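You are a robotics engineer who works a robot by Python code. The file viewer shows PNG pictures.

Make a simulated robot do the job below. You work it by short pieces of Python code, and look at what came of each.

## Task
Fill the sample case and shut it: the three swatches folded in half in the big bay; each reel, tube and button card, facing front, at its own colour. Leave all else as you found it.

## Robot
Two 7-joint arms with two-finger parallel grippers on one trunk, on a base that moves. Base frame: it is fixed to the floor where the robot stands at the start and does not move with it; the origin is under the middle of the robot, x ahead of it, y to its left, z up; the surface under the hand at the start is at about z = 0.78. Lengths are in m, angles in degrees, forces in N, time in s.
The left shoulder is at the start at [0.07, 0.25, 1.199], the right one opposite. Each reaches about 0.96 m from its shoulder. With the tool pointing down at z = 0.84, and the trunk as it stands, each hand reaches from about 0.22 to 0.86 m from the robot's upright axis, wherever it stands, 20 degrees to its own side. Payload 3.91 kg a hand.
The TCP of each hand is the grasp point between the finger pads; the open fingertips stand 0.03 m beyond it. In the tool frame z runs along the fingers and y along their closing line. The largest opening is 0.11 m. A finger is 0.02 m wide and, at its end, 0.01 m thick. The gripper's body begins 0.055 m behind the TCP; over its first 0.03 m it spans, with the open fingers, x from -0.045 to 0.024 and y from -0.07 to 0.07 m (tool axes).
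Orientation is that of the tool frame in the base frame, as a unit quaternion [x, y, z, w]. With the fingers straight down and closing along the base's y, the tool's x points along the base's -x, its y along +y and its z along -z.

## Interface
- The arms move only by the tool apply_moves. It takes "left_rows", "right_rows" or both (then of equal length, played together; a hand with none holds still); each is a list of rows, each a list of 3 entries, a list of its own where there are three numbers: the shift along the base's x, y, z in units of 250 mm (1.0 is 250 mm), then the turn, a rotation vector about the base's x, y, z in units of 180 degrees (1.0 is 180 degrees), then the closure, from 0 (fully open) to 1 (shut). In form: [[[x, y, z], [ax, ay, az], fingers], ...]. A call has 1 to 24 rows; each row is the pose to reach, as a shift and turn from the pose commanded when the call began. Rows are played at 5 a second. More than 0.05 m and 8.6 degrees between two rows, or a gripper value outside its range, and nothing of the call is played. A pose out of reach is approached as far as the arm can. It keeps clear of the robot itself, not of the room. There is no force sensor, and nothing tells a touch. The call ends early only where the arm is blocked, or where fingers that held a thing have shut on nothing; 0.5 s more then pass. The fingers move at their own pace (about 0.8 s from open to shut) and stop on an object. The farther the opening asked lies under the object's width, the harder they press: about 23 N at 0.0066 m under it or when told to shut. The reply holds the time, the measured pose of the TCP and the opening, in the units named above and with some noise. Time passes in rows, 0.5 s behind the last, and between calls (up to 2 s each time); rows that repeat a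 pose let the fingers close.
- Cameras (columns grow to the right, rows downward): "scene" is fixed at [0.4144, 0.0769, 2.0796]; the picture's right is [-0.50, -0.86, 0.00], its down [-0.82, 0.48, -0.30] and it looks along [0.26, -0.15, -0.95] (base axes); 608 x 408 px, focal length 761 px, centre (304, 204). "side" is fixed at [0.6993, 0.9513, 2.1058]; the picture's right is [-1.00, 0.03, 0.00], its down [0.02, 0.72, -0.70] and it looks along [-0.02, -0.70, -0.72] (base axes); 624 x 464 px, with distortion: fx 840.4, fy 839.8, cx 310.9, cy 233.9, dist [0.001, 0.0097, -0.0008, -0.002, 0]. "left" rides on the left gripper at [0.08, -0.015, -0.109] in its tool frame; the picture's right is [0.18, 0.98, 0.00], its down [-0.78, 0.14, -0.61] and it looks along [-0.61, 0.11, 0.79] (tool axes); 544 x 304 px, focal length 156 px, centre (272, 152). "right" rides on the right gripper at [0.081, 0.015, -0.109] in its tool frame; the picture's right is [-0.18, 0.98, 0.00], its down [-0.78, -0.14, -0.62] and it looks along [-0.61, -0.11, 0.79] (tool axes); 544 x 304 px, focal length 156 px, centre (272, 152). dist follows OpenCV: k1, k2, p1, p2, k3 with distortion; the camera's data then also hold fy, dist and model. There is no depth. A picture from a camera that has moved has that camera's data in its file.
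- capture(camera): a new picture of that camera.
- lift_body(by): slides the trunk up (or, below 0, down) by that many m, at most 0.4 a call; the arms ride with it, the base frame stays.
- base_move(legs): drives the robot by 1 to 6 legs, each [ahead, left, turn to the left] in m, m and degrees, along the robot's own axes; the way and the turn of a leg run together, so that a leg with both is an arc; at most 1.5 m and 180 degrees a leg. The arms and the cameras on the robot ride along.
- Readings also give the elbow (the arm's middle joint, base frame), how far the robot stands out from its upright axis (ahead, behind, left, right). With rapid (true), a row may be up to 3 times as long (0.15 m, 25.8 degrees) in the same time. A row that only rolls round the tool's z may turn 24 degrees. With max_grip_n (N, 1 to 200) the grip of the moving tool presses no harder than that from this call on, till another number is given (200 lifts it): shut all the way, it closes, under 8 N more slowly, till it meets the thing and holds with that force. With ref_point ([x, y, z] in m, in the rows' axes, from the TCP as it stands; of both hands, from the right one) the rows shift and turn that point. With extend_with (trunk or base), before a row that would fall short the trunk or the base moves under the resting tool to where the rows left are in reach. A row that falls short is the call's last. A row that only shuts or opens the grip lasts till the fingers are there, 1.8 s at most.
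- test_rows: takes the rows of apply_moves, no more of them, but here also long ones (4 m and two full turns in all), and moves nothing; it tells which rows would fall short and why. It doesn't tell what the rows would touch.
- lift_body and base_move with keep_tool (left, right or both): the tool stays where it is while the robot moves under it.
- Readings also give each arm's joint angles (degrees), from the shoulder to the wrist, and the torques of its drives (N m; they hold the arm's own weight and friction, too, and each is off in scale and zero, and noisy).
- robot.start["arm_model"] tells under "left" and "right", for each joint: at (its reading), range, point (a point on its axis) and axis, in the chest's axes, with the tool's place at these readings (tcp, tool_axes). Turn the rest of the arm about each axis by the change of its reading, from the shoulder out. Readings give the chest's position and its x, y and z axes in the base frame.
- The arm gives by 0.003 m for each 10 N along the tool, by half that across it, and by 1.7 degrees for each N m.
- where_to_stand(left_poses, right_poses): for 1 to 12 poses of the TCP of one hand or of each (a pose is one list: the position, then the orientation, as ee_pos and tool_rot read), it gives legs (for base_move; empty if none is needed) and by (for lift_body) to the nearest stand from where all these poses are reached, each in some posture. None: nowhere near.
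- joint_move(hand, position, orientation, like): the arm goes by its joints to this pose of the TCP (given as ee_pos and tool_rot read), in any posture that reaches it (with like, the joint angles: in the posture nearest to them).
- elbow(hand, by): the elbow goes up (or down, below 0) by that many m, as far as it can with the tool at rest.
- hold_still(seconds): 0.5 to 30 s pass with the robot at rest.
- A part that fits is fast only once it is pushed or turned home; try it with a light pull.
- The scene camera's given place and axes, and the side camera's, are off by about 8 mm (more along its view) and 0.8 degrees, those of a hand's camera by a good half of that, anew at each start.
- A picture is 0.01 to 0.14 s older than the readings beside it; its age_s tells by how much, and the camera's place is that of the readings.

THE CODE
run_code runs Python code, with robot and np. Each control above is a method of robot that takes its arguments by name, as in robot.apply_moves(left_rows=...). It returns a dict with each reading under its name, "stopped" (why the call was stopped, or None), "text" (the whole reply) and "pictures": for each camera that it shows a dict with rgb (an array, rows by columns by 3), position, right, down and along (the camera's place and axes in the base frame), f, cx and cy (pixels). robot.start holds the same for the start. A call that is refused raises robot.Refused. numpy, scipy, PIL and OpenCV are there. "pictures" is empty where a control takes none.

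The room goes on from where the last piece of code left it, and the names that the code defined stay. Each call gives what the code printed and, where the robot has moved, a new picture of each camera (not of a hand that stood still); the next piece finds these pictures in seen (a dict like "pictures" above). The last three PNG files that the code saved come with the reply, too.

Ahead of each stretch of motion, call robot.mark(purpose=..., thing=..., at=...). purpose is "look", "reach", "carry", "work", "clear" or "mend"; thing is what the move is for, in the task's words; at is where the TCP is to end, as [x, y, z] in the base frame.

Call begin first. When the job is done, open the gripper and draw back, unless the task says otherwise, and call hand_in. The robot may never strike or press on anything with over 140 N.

Request:
begin()

```text
The code runs in /workdir/runs/start0.
time: 0.0
left_ee_pos: [0.6367, 0.2112, 1.1127]
left_tool_rot: [-0.001, 1.0, -0.001, 0.003]
left_finger_gap: 0.1099
left_joint angles: [93.6, 38.7, -79.4, 90.3, -87.4, 102.4, -127.8]
left_joint torques: [31.2, -3.88, 12.96, 0.91, -0.12, -0.1, -0.07]
left_elbow: [0.394, 0.485, 1.2231]
right_ee_pos: [0.5421, -0.2886, 1.0707]
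right_tool_rot: [-0.004, 1.0, 0.0, 0.0]
right_finger_gap: 0.1099
right_joint angles: [92.2, 56.6, -82.8, 110.4, -86.0, 97.9, -126.3]
right_joint torques: [26.14, 1.8, 12.54, -0.73, 0.17, -0.23, 0.03]
right_elbow: [0.306, -0.573, 1.2097]
trunk travel left (down, up): [-0.634, 0.306]
robot x, y, heading: [-0.0027, -0.0007, 0.1]
stands out: [0.69, 0.29, 0.56, 0.65]
chest position: [0.0049, -0.0004, 1.1985]
chest axes: [[1.0, -0.0001, -0.0041], [0.0001, 1.0, 0.0004], [0.0041, -0.0004, 1.0]]
at 0 s; pictures: scene, right, left, side
```

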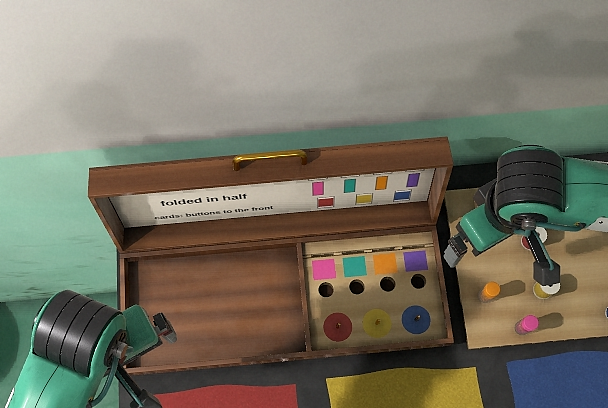

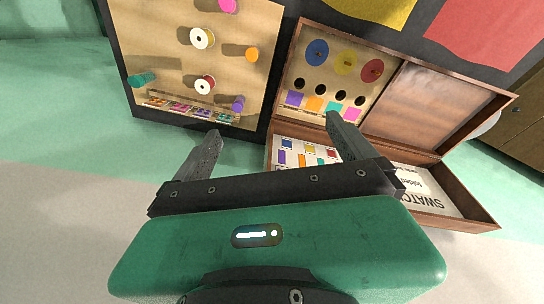

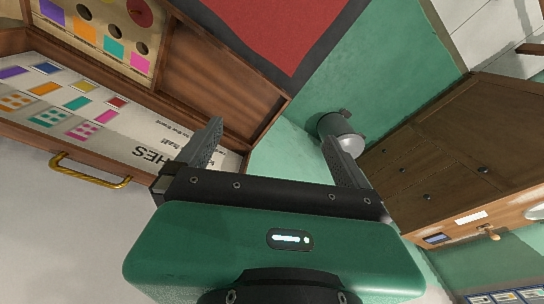

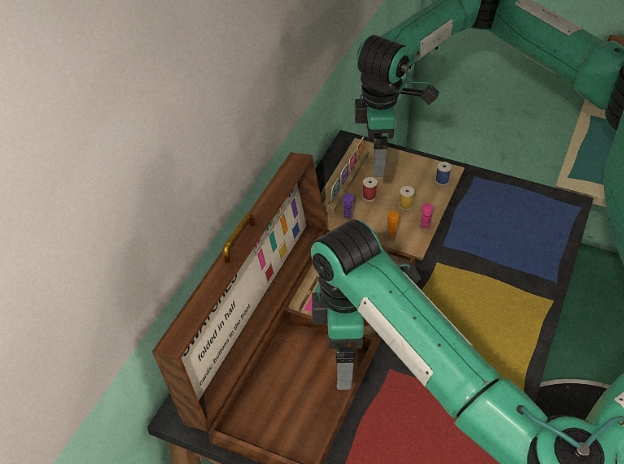

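```python
import cv2, os, json
from PIL import Image
print(os.getcwd())
S=robot.start
print(S.keys())
for k,v in S['pictures'].items():
    print(k,{a:(b if a!='rgb' else b.shape) for a,b in v.items()})
print(S['arm_model'])
def up(img,name,s=3,box=None):
    if box is not None:
        x0,y0,x1,y1=box; img=img[y0:y1,x0:x1]
    im=cv2.resize(img,None,fx=s,fy=s,interpolation=cv2.INTER_CUBIC)
    Image.fromarray(im).save(name)
up(S['pictures']['scene']['rgb'],'a.png',3)
up(S['pictures']['side']['rgb'],'b.png',3)
up(S['pictures']['right']['rgb'],'c.png',3)
```

```text
/workdir/runs/start0
dict_keys(['stopped', 'text', 'time', 'left_ee_pos', 'left_tool_rot', 'left_finger_gap', 'left_joint angles', 'left_joint torques', 'left_elbow', 'right_ee_pos', 'right_tool_rot', 'right_finger_gap', 'right_joint angles', 'right_joint torques', 'right_elbow', 'trunk travel left (down, up)', 'robot x, y, heading', 'stands out', 'chest position', 'chest axes', 'pictures', 'arm_model'])
scene {'position': array([0.4144, 0.0769, 2.0796]), 'right': array([-0.5047, -0.8633,  0.    ]), 'down': array([-0.8237,  0.4816, -0.2993]), 'along': array([ 0.2584, -0.1511, -0.9542]), 'f': 761.3, 'cx': 304.0, 'cy': 204.0, 'age_s': 0.089, 'rgb': (408, 608, 3)}
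right {'position': array([ 0.4607, -0.2741,  1.1803]), 'right': array([1.706e-01, 9.854e-01, 5.000e-04]), 'down': array([ 0.7756, -0.1345,  0.6167]), 'along': array([ 0.6078, -0.1048, -0.7872]), 'f': 155.5, 'cx': 272.0, 'cy': 152.0, 'age_s': 0.018, 'rgb': (304, 544, 3)}
left {'position': array([0.5551, 0.1956, 1.2214]), 'right': array([-0.1803,  0.9836, -0.0021]), 'down': array([0.7716, 0.1428, 0.6198]), 'along': array([ 0.61  ,  0.11  , -0.7847]), 'f': 155.5, 'cx': 272.0, 'cy': 152.0, 'age_s': 0.025, 'rgb': (304, 544, 3)}
side {'position': array([0.6993, 0.9513, 2.1058]), 'right': array([-0.9996,  0.0271,  0.    ]), 'down': array([ 0.0194,  0.7156, -0.6983]), 'along': array([-0.0189, -0.698 , -0.7158]), 'f': 840.4, 'cx': 310.9, 'cy': 233.9, 'fy': 839.8, 'dist': array([ 0.001 ,  0.0097, -0.0008, -0.002 ,  0.    ]), 'model': 'radial', 'age_s': 0.1, 'rgb': (464, 624, 3)}
{'left': {'at': [93.56, 38.71, -79.43, 90.31, -87.4, 102.36, -127.79], 'range': [[-66.0, 170.0], [-23.0, 147.0], [-147.0, 147.0], [2.0, 144.0], [-164.0, 164.0], [-115.0, 115.0], [-172.0, 172.0]], 'point': [[0.0651, 0.1749, 0.0005], [0.0651, 0.2505, 0.0005], [0.1585, 0.3255, 0.0067], [0.3886, 0.4853, 0.0256], [0.4749, 0.4065, 0.0531], [0.6251, 0.2127, 0.1094], [0.6258, 0.2125, 0.0544]], 'axis': [[0.0, -1.0, 0.0004], [-0.0662, 0.0004, 0.9978], [-0.7786, -0.6254, -0.0514], [0.1795, -0.1435, -0.9732], [-0.597, 0.7704, -0.2237], [0.7892, 0.6141, 0.0085], [-0.0128, 0.0027, 0.9999]], 'slides': [False, False, False, False, False, False, False], 'tcp': [0.6275, 0.2121, -0.0806], 'tool_axes': [[-0.9999, -0.0017, -0.0128], [-0.0016, 1.0, -0.0027], [0.0128, -0.0027, -0.9999]]}, 'right': {'at': [92.18, 56.61, -82.85, 110.41, -85.95, 97.88, -126.28], 'range': [[-66.0, 170.0], [-23.0, 147.0], [-147.0, 147.0], [2.0, 144.0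], [-164.0, 164.0], [-115.0, 115.0], [-172.0, 172.0]], 'point': [[0.0651, -0.1739, 0.0007], [0.0651, -0.2495, 0.0007], [0.1311, -0.3497, 0.0035], [0.3015, -0.5726, 0.0133], [0.3861, -0.4894, 0.0315], [0.5318, -0.2873, 0.067], [0.5323, -0.2874, 0.012]], 'axis': [[0.0, -1.0, 0.0004], [0.0421, -0.0004, -0.9991], [0.5498, -0.8349, 0.0235], [-0.1456, -0.0682, 0.987], [0.5791, 0.803, 0.1409], [-0.8104, 0.5858, -0.0076], [0.0084, -0.0013, -1.0]], 'slides': [False, False, False, False, False, False, False], 'tcp': [0.5334, -0.2876, -0.123], 'tool_axes': [[-0.9999, -0.0073, -0.0084], [-0.0073, 1.0, -0.0014], [0.0084, -0.0013, -1.0]]}}
at 0 s; pictures: a.png, b.png, c.png
```

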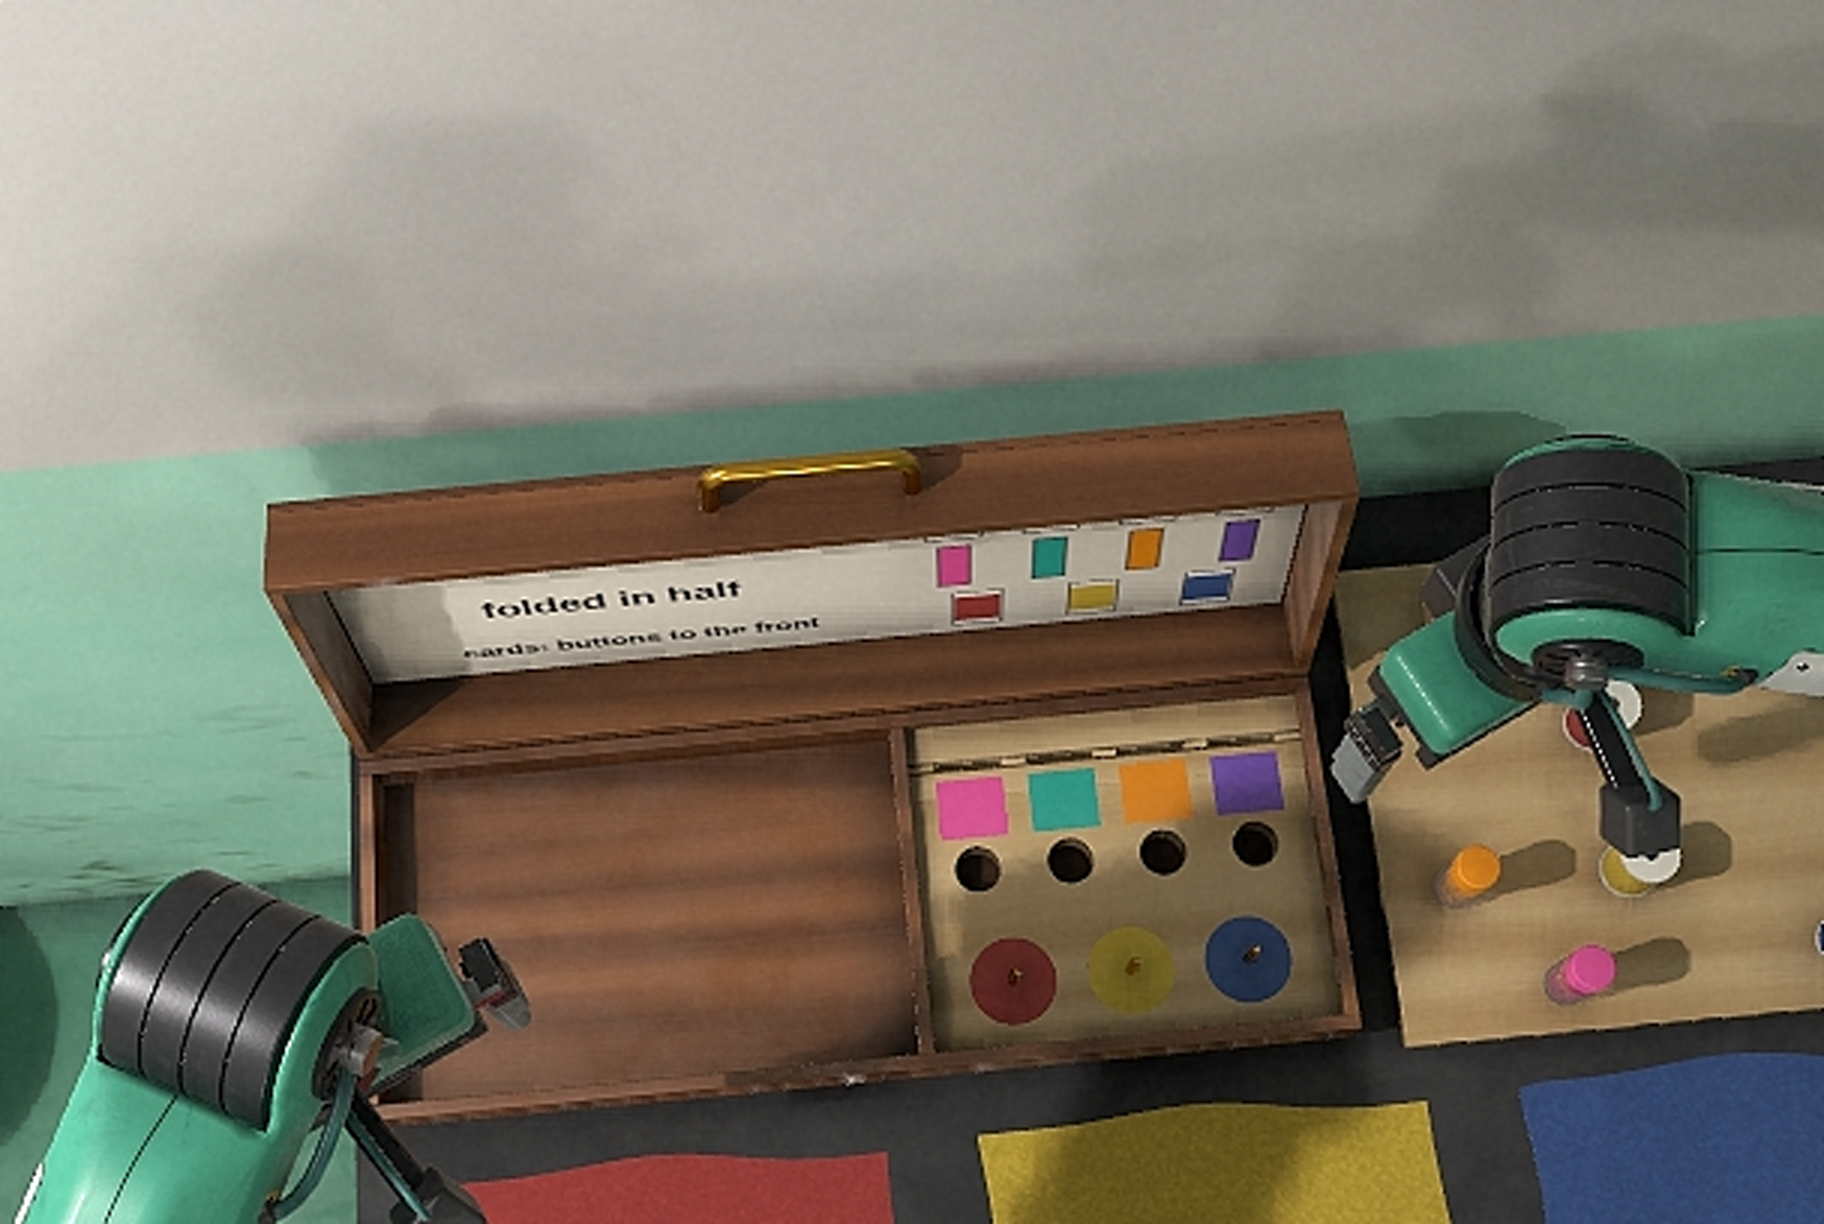

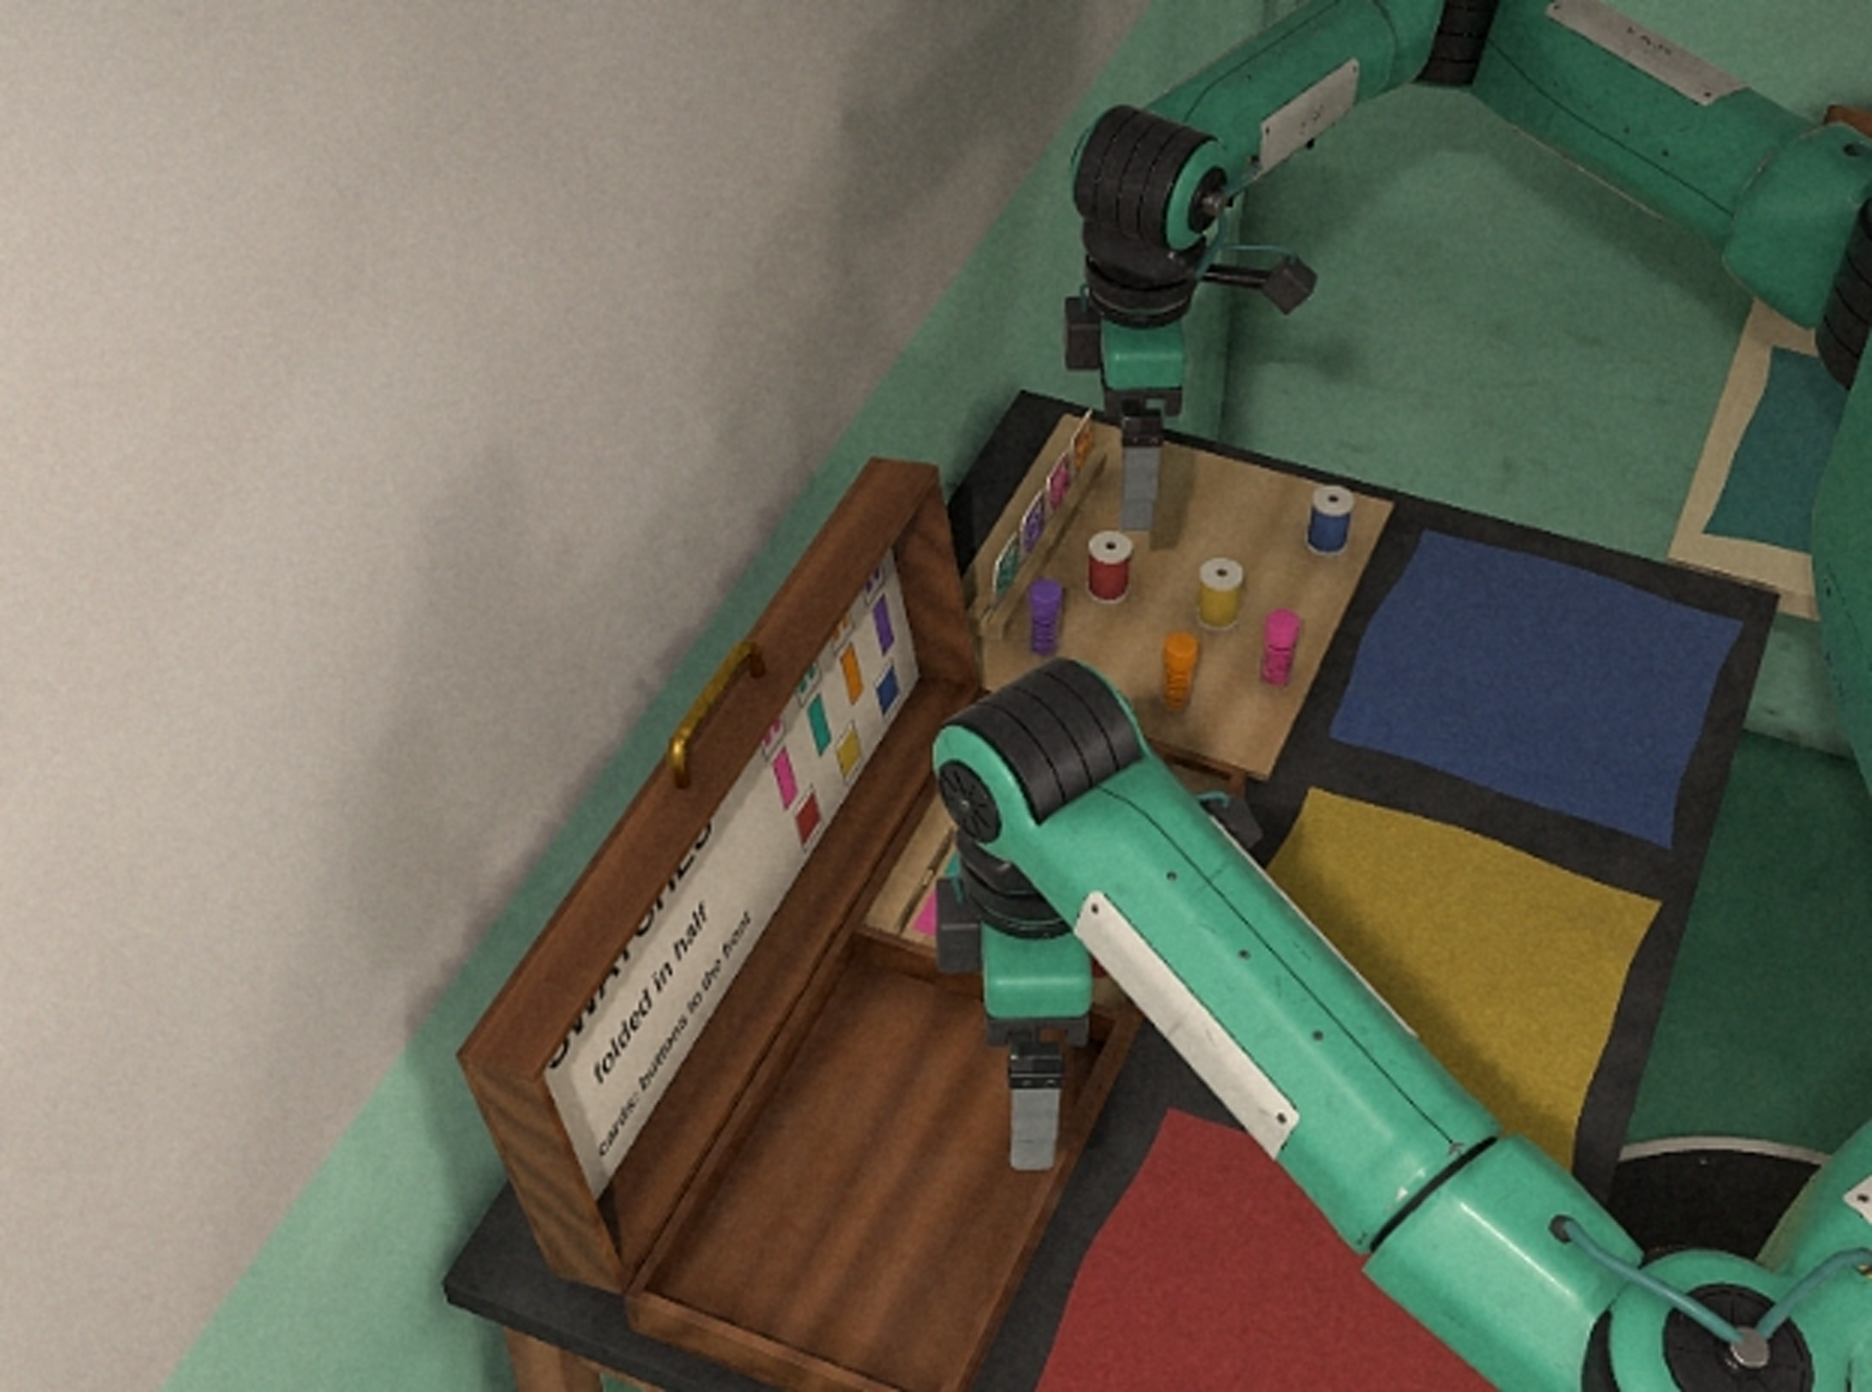

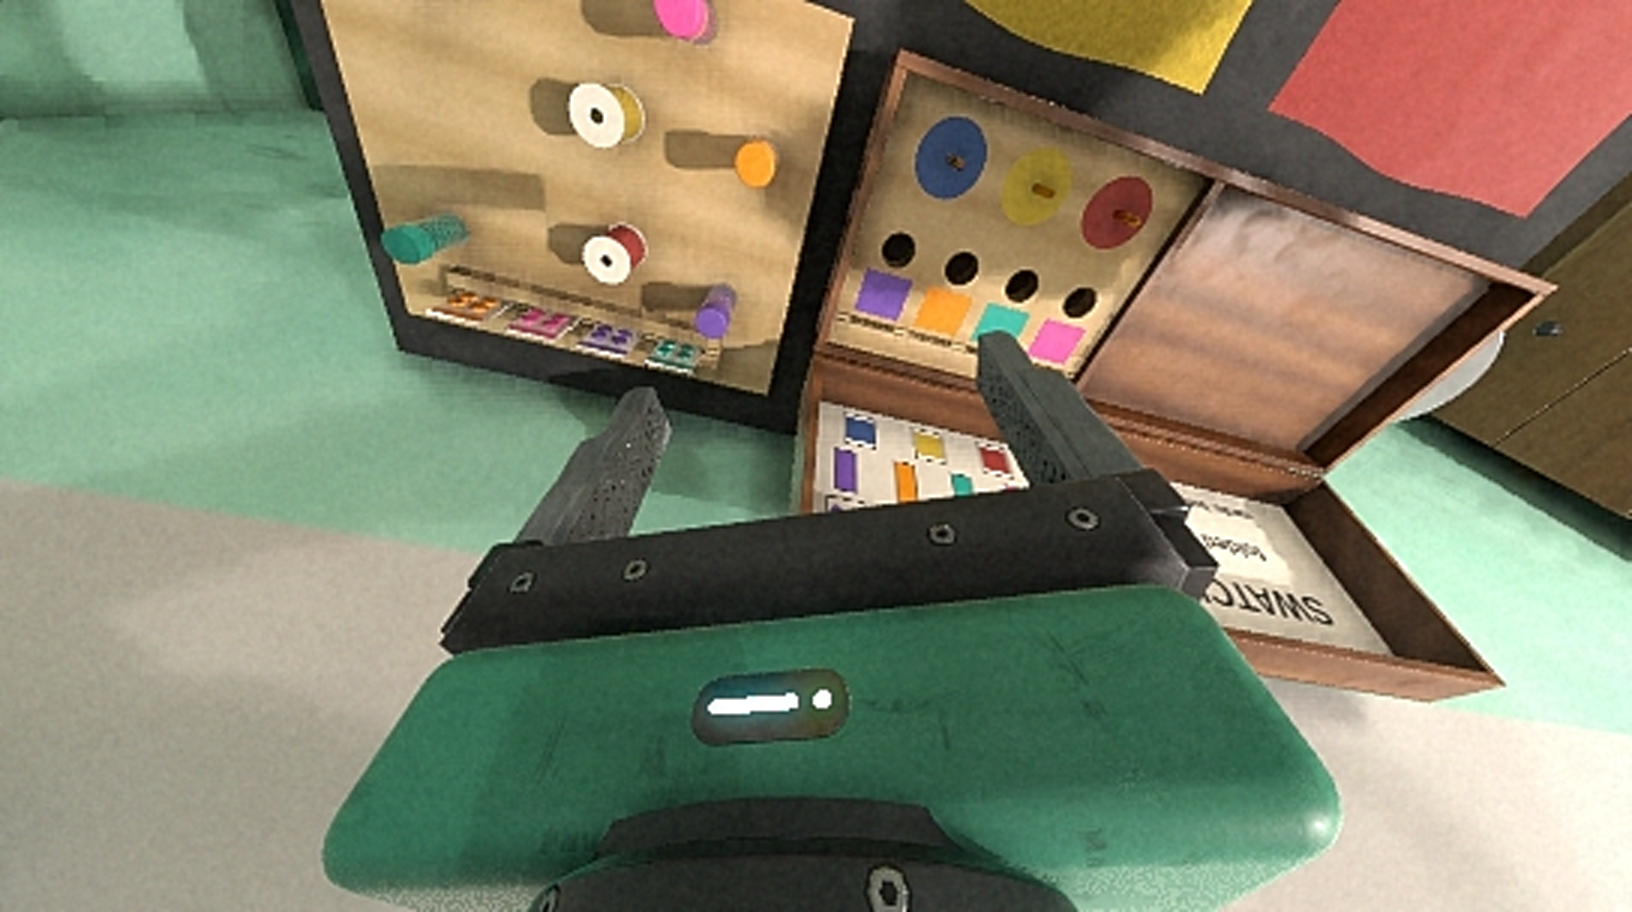

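```python
from scipy.spatial.transform import Rotation as R
def cap(cam,n=6):
    acc=None
    for i in range(n):
        r=robot.capture(camera=cam); p=r['pictures'][cam]
        acc=p['rgb'].astype(float) if acc is None else acc+p['rgb']
    p=dict(p); p['rgb']=np.clip(acc/n+0.5,0,255).astype(np.uint8); p['name']=cam
    return p
P0={c:cap(c,8) for c in ['scene','side','left','right']}
print(robot.capture(camera='left')['text'])
def grid(p,name,box,s=6,step=10):
    img=p['rgb'] if isinstance(p,dict) else p
    x0,y0,x1,y1=box
    im=cv2.resize(img[y0:y1,x0:x1],None,fx=s,fy=s,interpolation=cv2.INTER_CUBIC).copy()
    # ticks: pixel coordinate u (centre of pixel i at i+0.5)
    for x in range((x0//step+1)*step,x1,step):
        X=int((x-x0)*s); cv2.line(im,(X,0),(X,8),(255,255,0),1); cv2.putText(im,str(x),(X-12,20),0,0.38,(255,255,0),1)
    for y in range((y0//step+1)*step,y1,step):
        Y=int((y-y0)*s); cv2.line(im,(0,Y),(8,Y),(255,255,0),1); cv2.putText(im,str(y),(10,Y+4),0,0.38,(255,255,0),1)
    Image.fromarray(im).save(name)
up(P0['left']['rgb'],'a.png',3)
grid(P0['scene'],'b.png',(290,210,490,370),8)
grid(P0['side'],'c.png',(300,120,490,270),8)
```

```text
taken
at 0 s; pictures: a.png, b.png, c.png
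```

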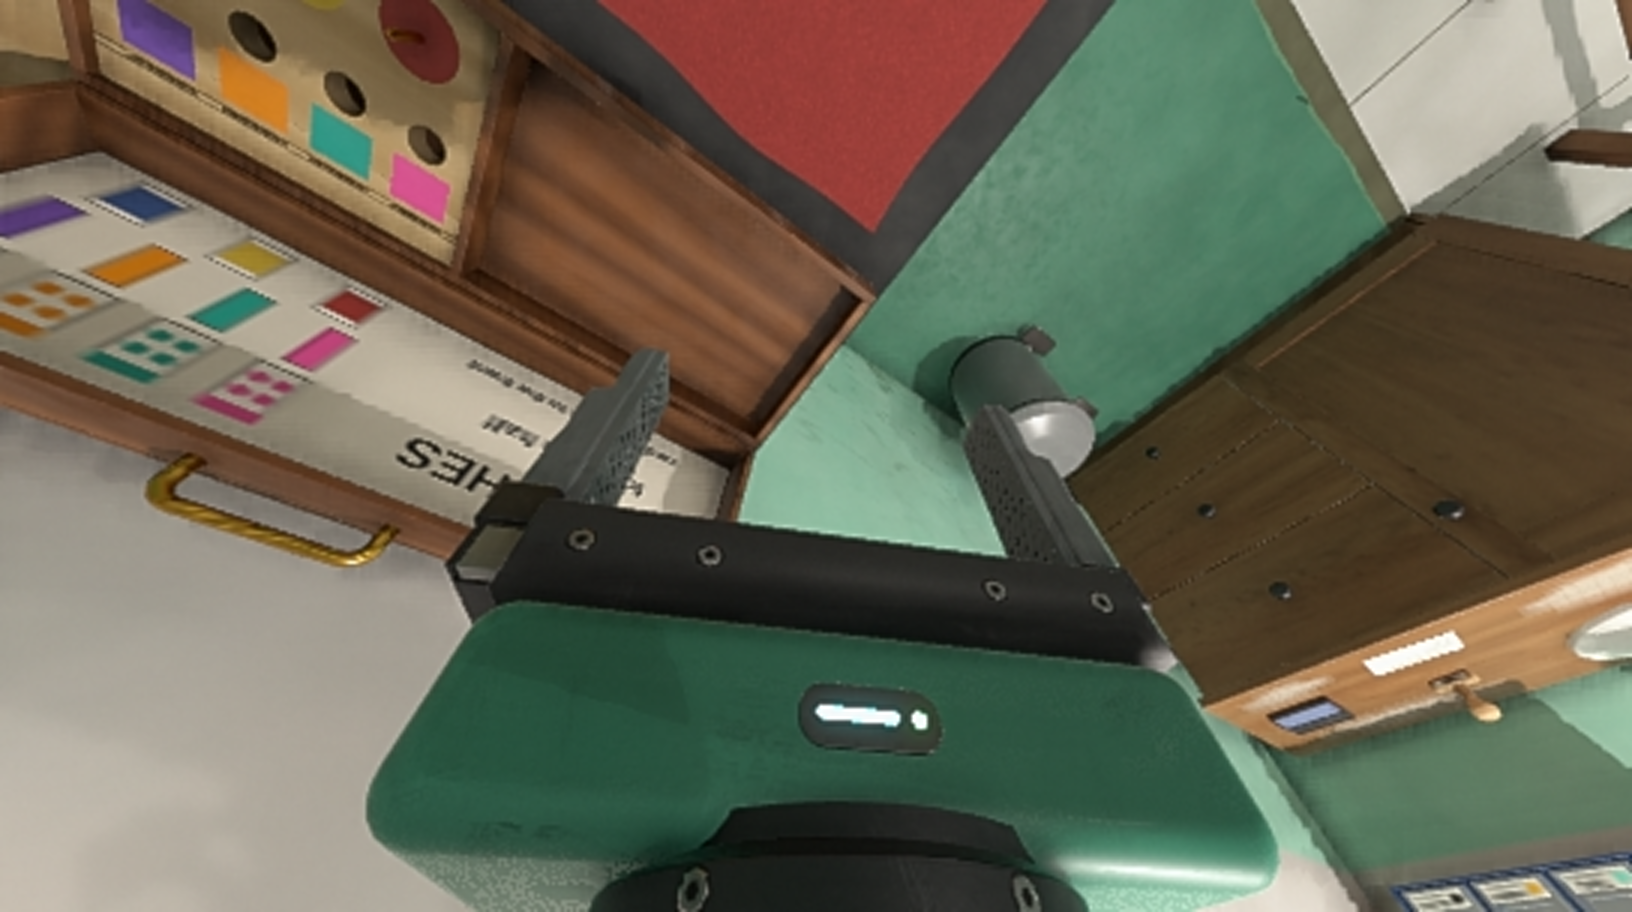

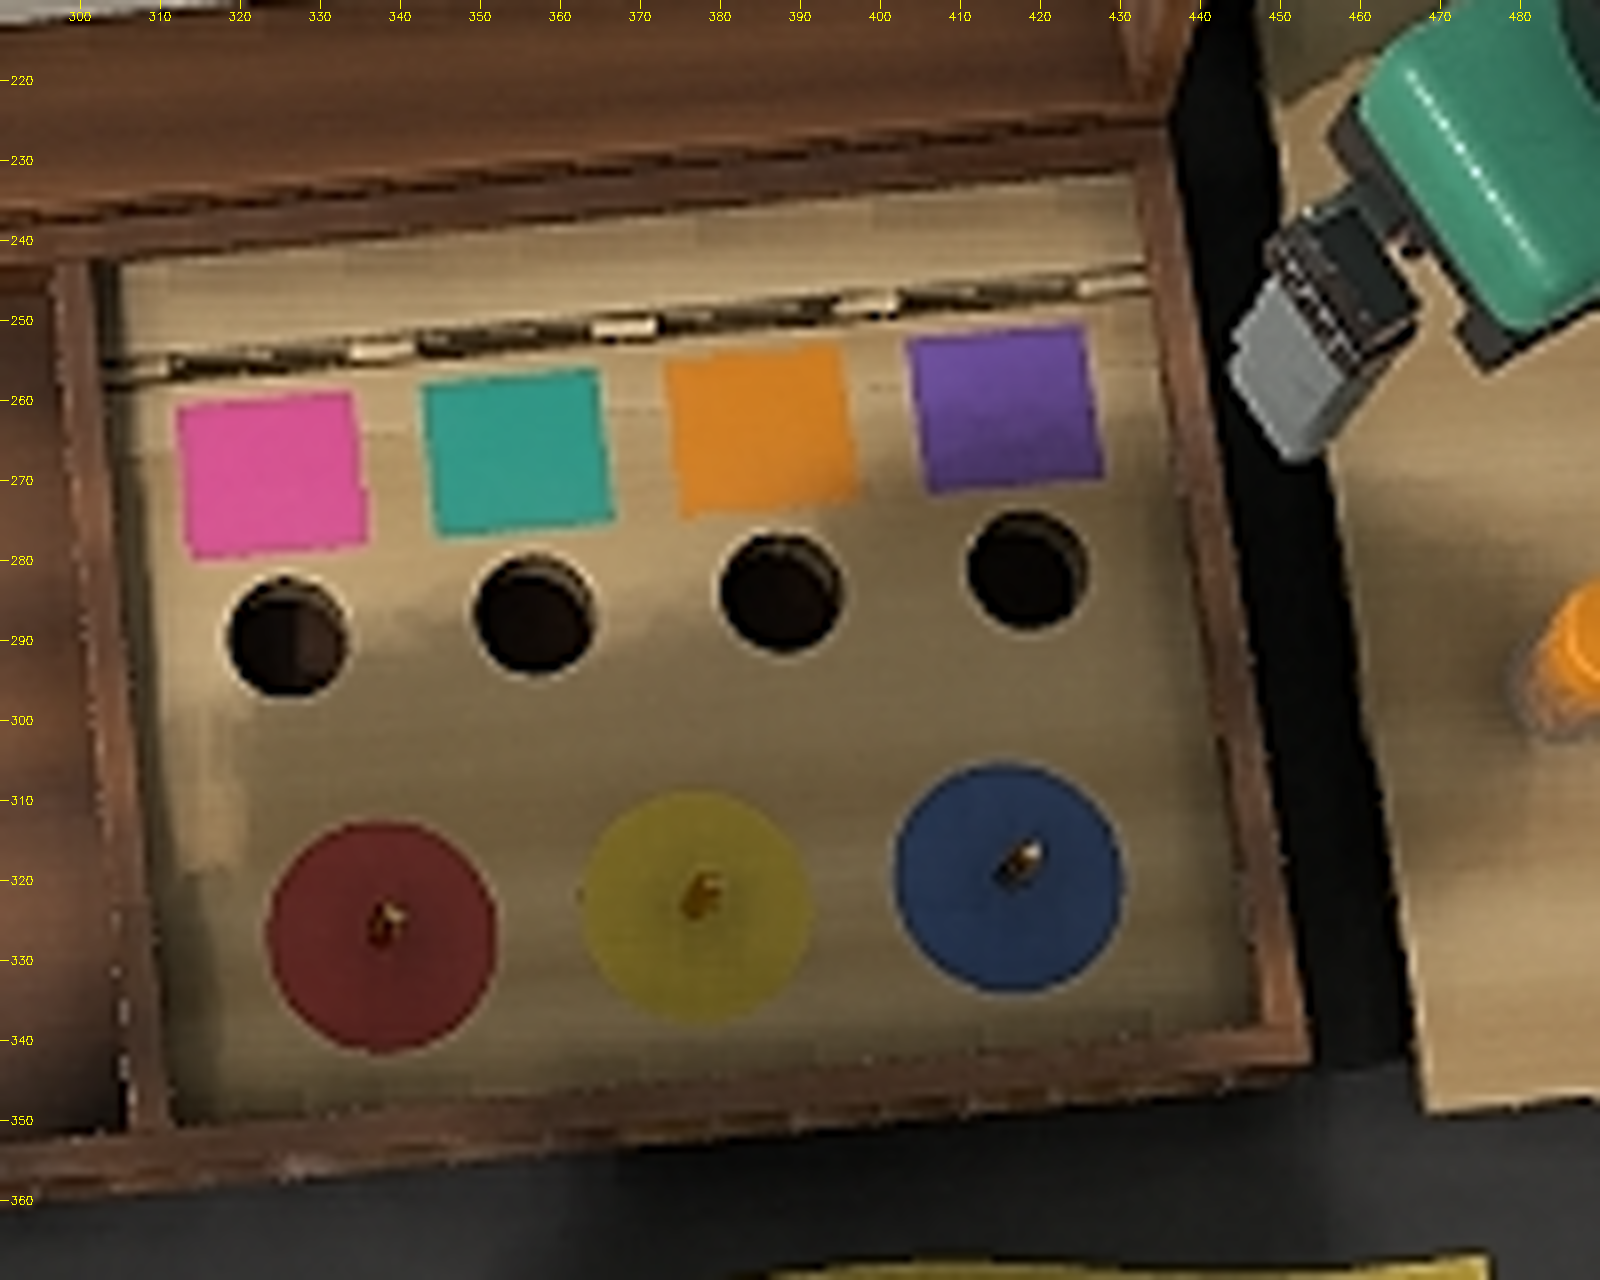

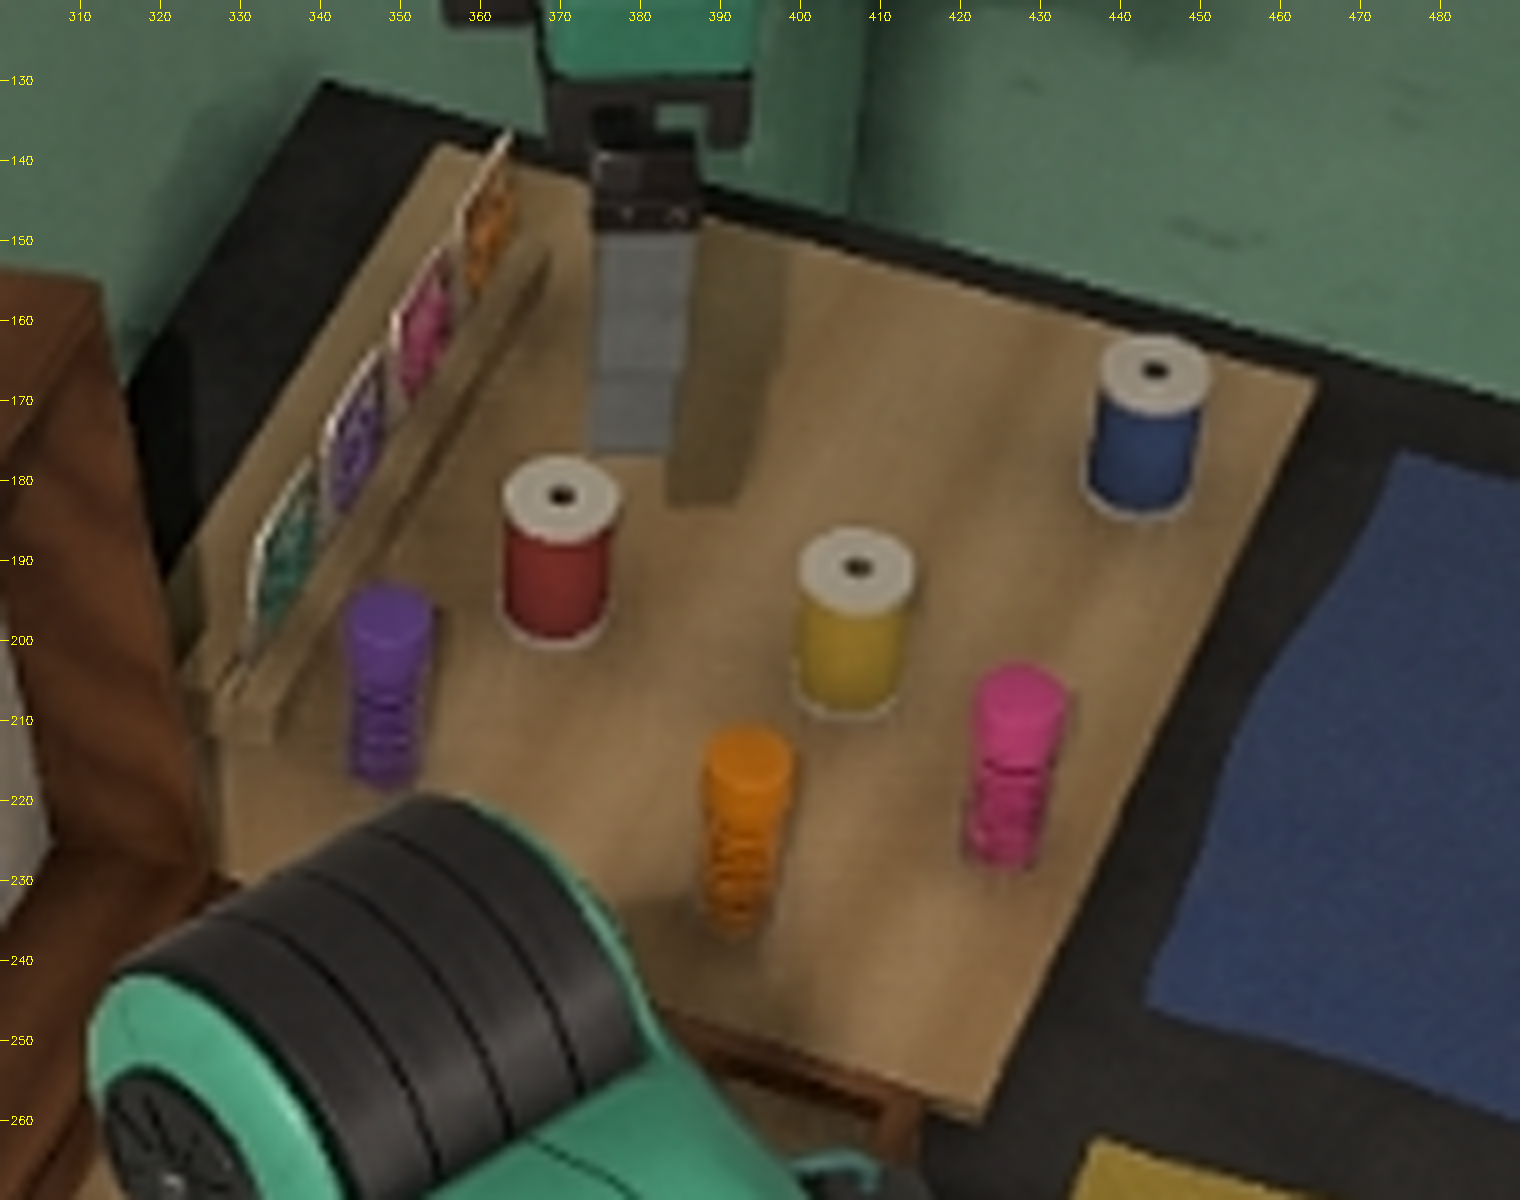

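```python
def ray(p,u,v):
    fx=p['f']; fy=p.get('fy',fx)
    x=(u-p['cx'])/fx; y=(v-p['cy'])/fy
    if 'dist' in p:
        k1,k2,p1,p2,k3=p['dist']; xd,yd=x,y
        for _ in range(8):
            r2=x*x+y*y; rad=1+k1*r2+k2*r2**2+k3*r2**3
            x=(xd-2*p1*x*y-p2*(r2+2*x*x))/rad; y=(yd-p1*(r2+2*y*y)-2*p2*x*y)/rad
    d=x*np.array(p['right'])+y*np.array(p['down'])+np.array(p['along'])
    return np.array(p['position'],float),d/np.linalg.norm(d)
def proj(p,X):
    X=np.asarray(X,float); d=X-np.array(p['position'])
    z=d@np.array(p['along']); x=d@np.array(p['right'])/z; y=d@np.array(p['down'])/z
    if 'dist' in p:
        k1,k2,p1,p2,k3=p['dist']; r2=x*x+y*y; rad=1+k1*r2+k2*r2**2+k3*r2**3
        x,y=x*rad+2*p1*x*y+p2*(r2+2*x*x), y*rad+p1*(r2+2*y*y)+2*p2*x*y
    return np.stack([p['cx']+p['f']*x,p['cy']+p.get('fy',p['f'])*y],-1)
def onz(p,u,v,z):
    o,d=ray(p,u,v); return o+d*(z-o[2])/d[2]
def tri(*obs):
    A=np.zeros((3,3)); b=np.zeros(3); rs=[]
    for p,u,v in obs:
        o,d=ray(p,u,v); M=np.eye(3)-np.outer(d,d); A+=M; b+=M@o; rs.append((o,M))
    X=np.linalg.solve(A,b)
    return X,[round(float(np.linalg.norm(M@(X-o))),4) for o,M in rs]
np.set_printoptions(precision=4,suppress=True,linewidth=160)
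sc,sd,L0,R0=P0['scene'],P0['side'],P0['left'],P0['right']
print('orange top',tri((sc,1476/3,866/3),(sd,393.6,215.2),(R0,755/3,163/3)))
print('pink top',tri((sc,1590/3,968/3),(sd,427.7,207.2),(R0,682/3,14/3)))
print('yel reel top',tri((sd,407.2,191),(R0,596/3,115/3)))
print('red reel top',tri((sd,370.2,182),(R0,606/3,261/3)))
print('blue disc',tri((sc,416.2,319.7),(R0,951/3,158/3)))
print('red disc',tri((sc,337.7,327),(R0,1117/3,212/3),(L0,419/3,35/3)))
print('pink hole',tri((sc,326,289.6),(R0,1080/3,302/3),(L0,427/3,145/3)))
print('yellow corner',tri((sc,1427/3,1102/3),(sd,1310/3,789/3)))
print('blue corner',tri((sc,1520/3,1087/3),(sd,1331/3,736/3)))
print('red corner',tri((sc,887/3,1153/3),(sd,1170/3,1110/3),(R0,1270/3,108/3)))
print('tray corner',tri((sc,468.3,349),(sd,423,260),(R0,853/3,20/3)))
print('lid top L',tri((sc,265/3,588/3),(sd,547/3,1072/3),(R0,1503/3,684/3)))
print('lid top R',tri((sc,1358/3,493/3),(sd,937/3,468/3)))
print('lid back L',tri((sc,268/3,507/3),(sd,459/3,1056/3)))
print('lid back R',tri((sc,1341/3,412/3),(sd,873/3,459/3)))
print('case front R',tri((sc,453.5,339),(R0,902/3,51/3)))
print('case front L',tri((L0,875/3,295/3),(R0,1556/3,287/3)))
```

```text
orange top (array([ 0.4813, -0.313 ,  0.8571]), [0.0155, 0.0087, 0.0067])
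pink top (array([ 0.4077, -0.335 ,  0.8553]), [0.0182, 0.0078, 0.0113])
yel reel top (array([ 0.4504, -0.4003,  0.849 ]), [0.0003, 0.0003])
red reel top (array([ 0.5282, -0.4319,  0.8476]), [0.0019, 0.0019])
blue disc (array([ 0.5009, -0.1873,  0.8033]), [0.0115, 0.0115])
red disc (array([ 0.5628, -0.0684,  0.803 ]), [0.0175, 0.0042, 0.0133])
pink hole (array([ 0.6268, -0.0832,  0.805 ]), [0.0173, 0.0045, 0.0136])
yellow corner (array([ 0.3872, -0.2343,  0.7897]), [0.0141, 0.0141])
blue corner (array([ 0.3671, -0.2822,  0.7933]), [0.0131, 0.0131])
red corner (array([0.5163, 0.0339, 0.7833]), [0.0169, 0.0098, 0.0076])
tray corner (array([ 0.4215, -0.2434,  0.7881]), [0.0177, 0.0086, 0.0096])
lid top L (array([0.8783, 0.166 , 1.0179]), [0.0113, 0.007, 0.0063])
lid top R (array([ 0.6529, -0.3159,  1.0209]), [0.01, 0.01])
lid back L (array([0.9185, 0.1535, 1.0206]), [0.0097, 0.0097])
lid back R (array([ 0.6952, -0.3359,  1.0125]), [0.0099, 0.0099])
case front R (array([ 0.4411, -0.22  ,  0.8039]), [0.01, 0.01])
case front L (array([0.6813, 0.2715, 0.8153]), [0.0042, 0.0042])
at 0 s; pictures: none, as the robot has not moved
```

```python
grid(R0,'a.png',(110,0,290,150),9)
grid(R0,'b.png',(255,0,435,170),9)
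grid(L0,'c.png',(0,0,180,160),9)
```

```text
at 0 s; pictures: a.png, b.png, c.png
```

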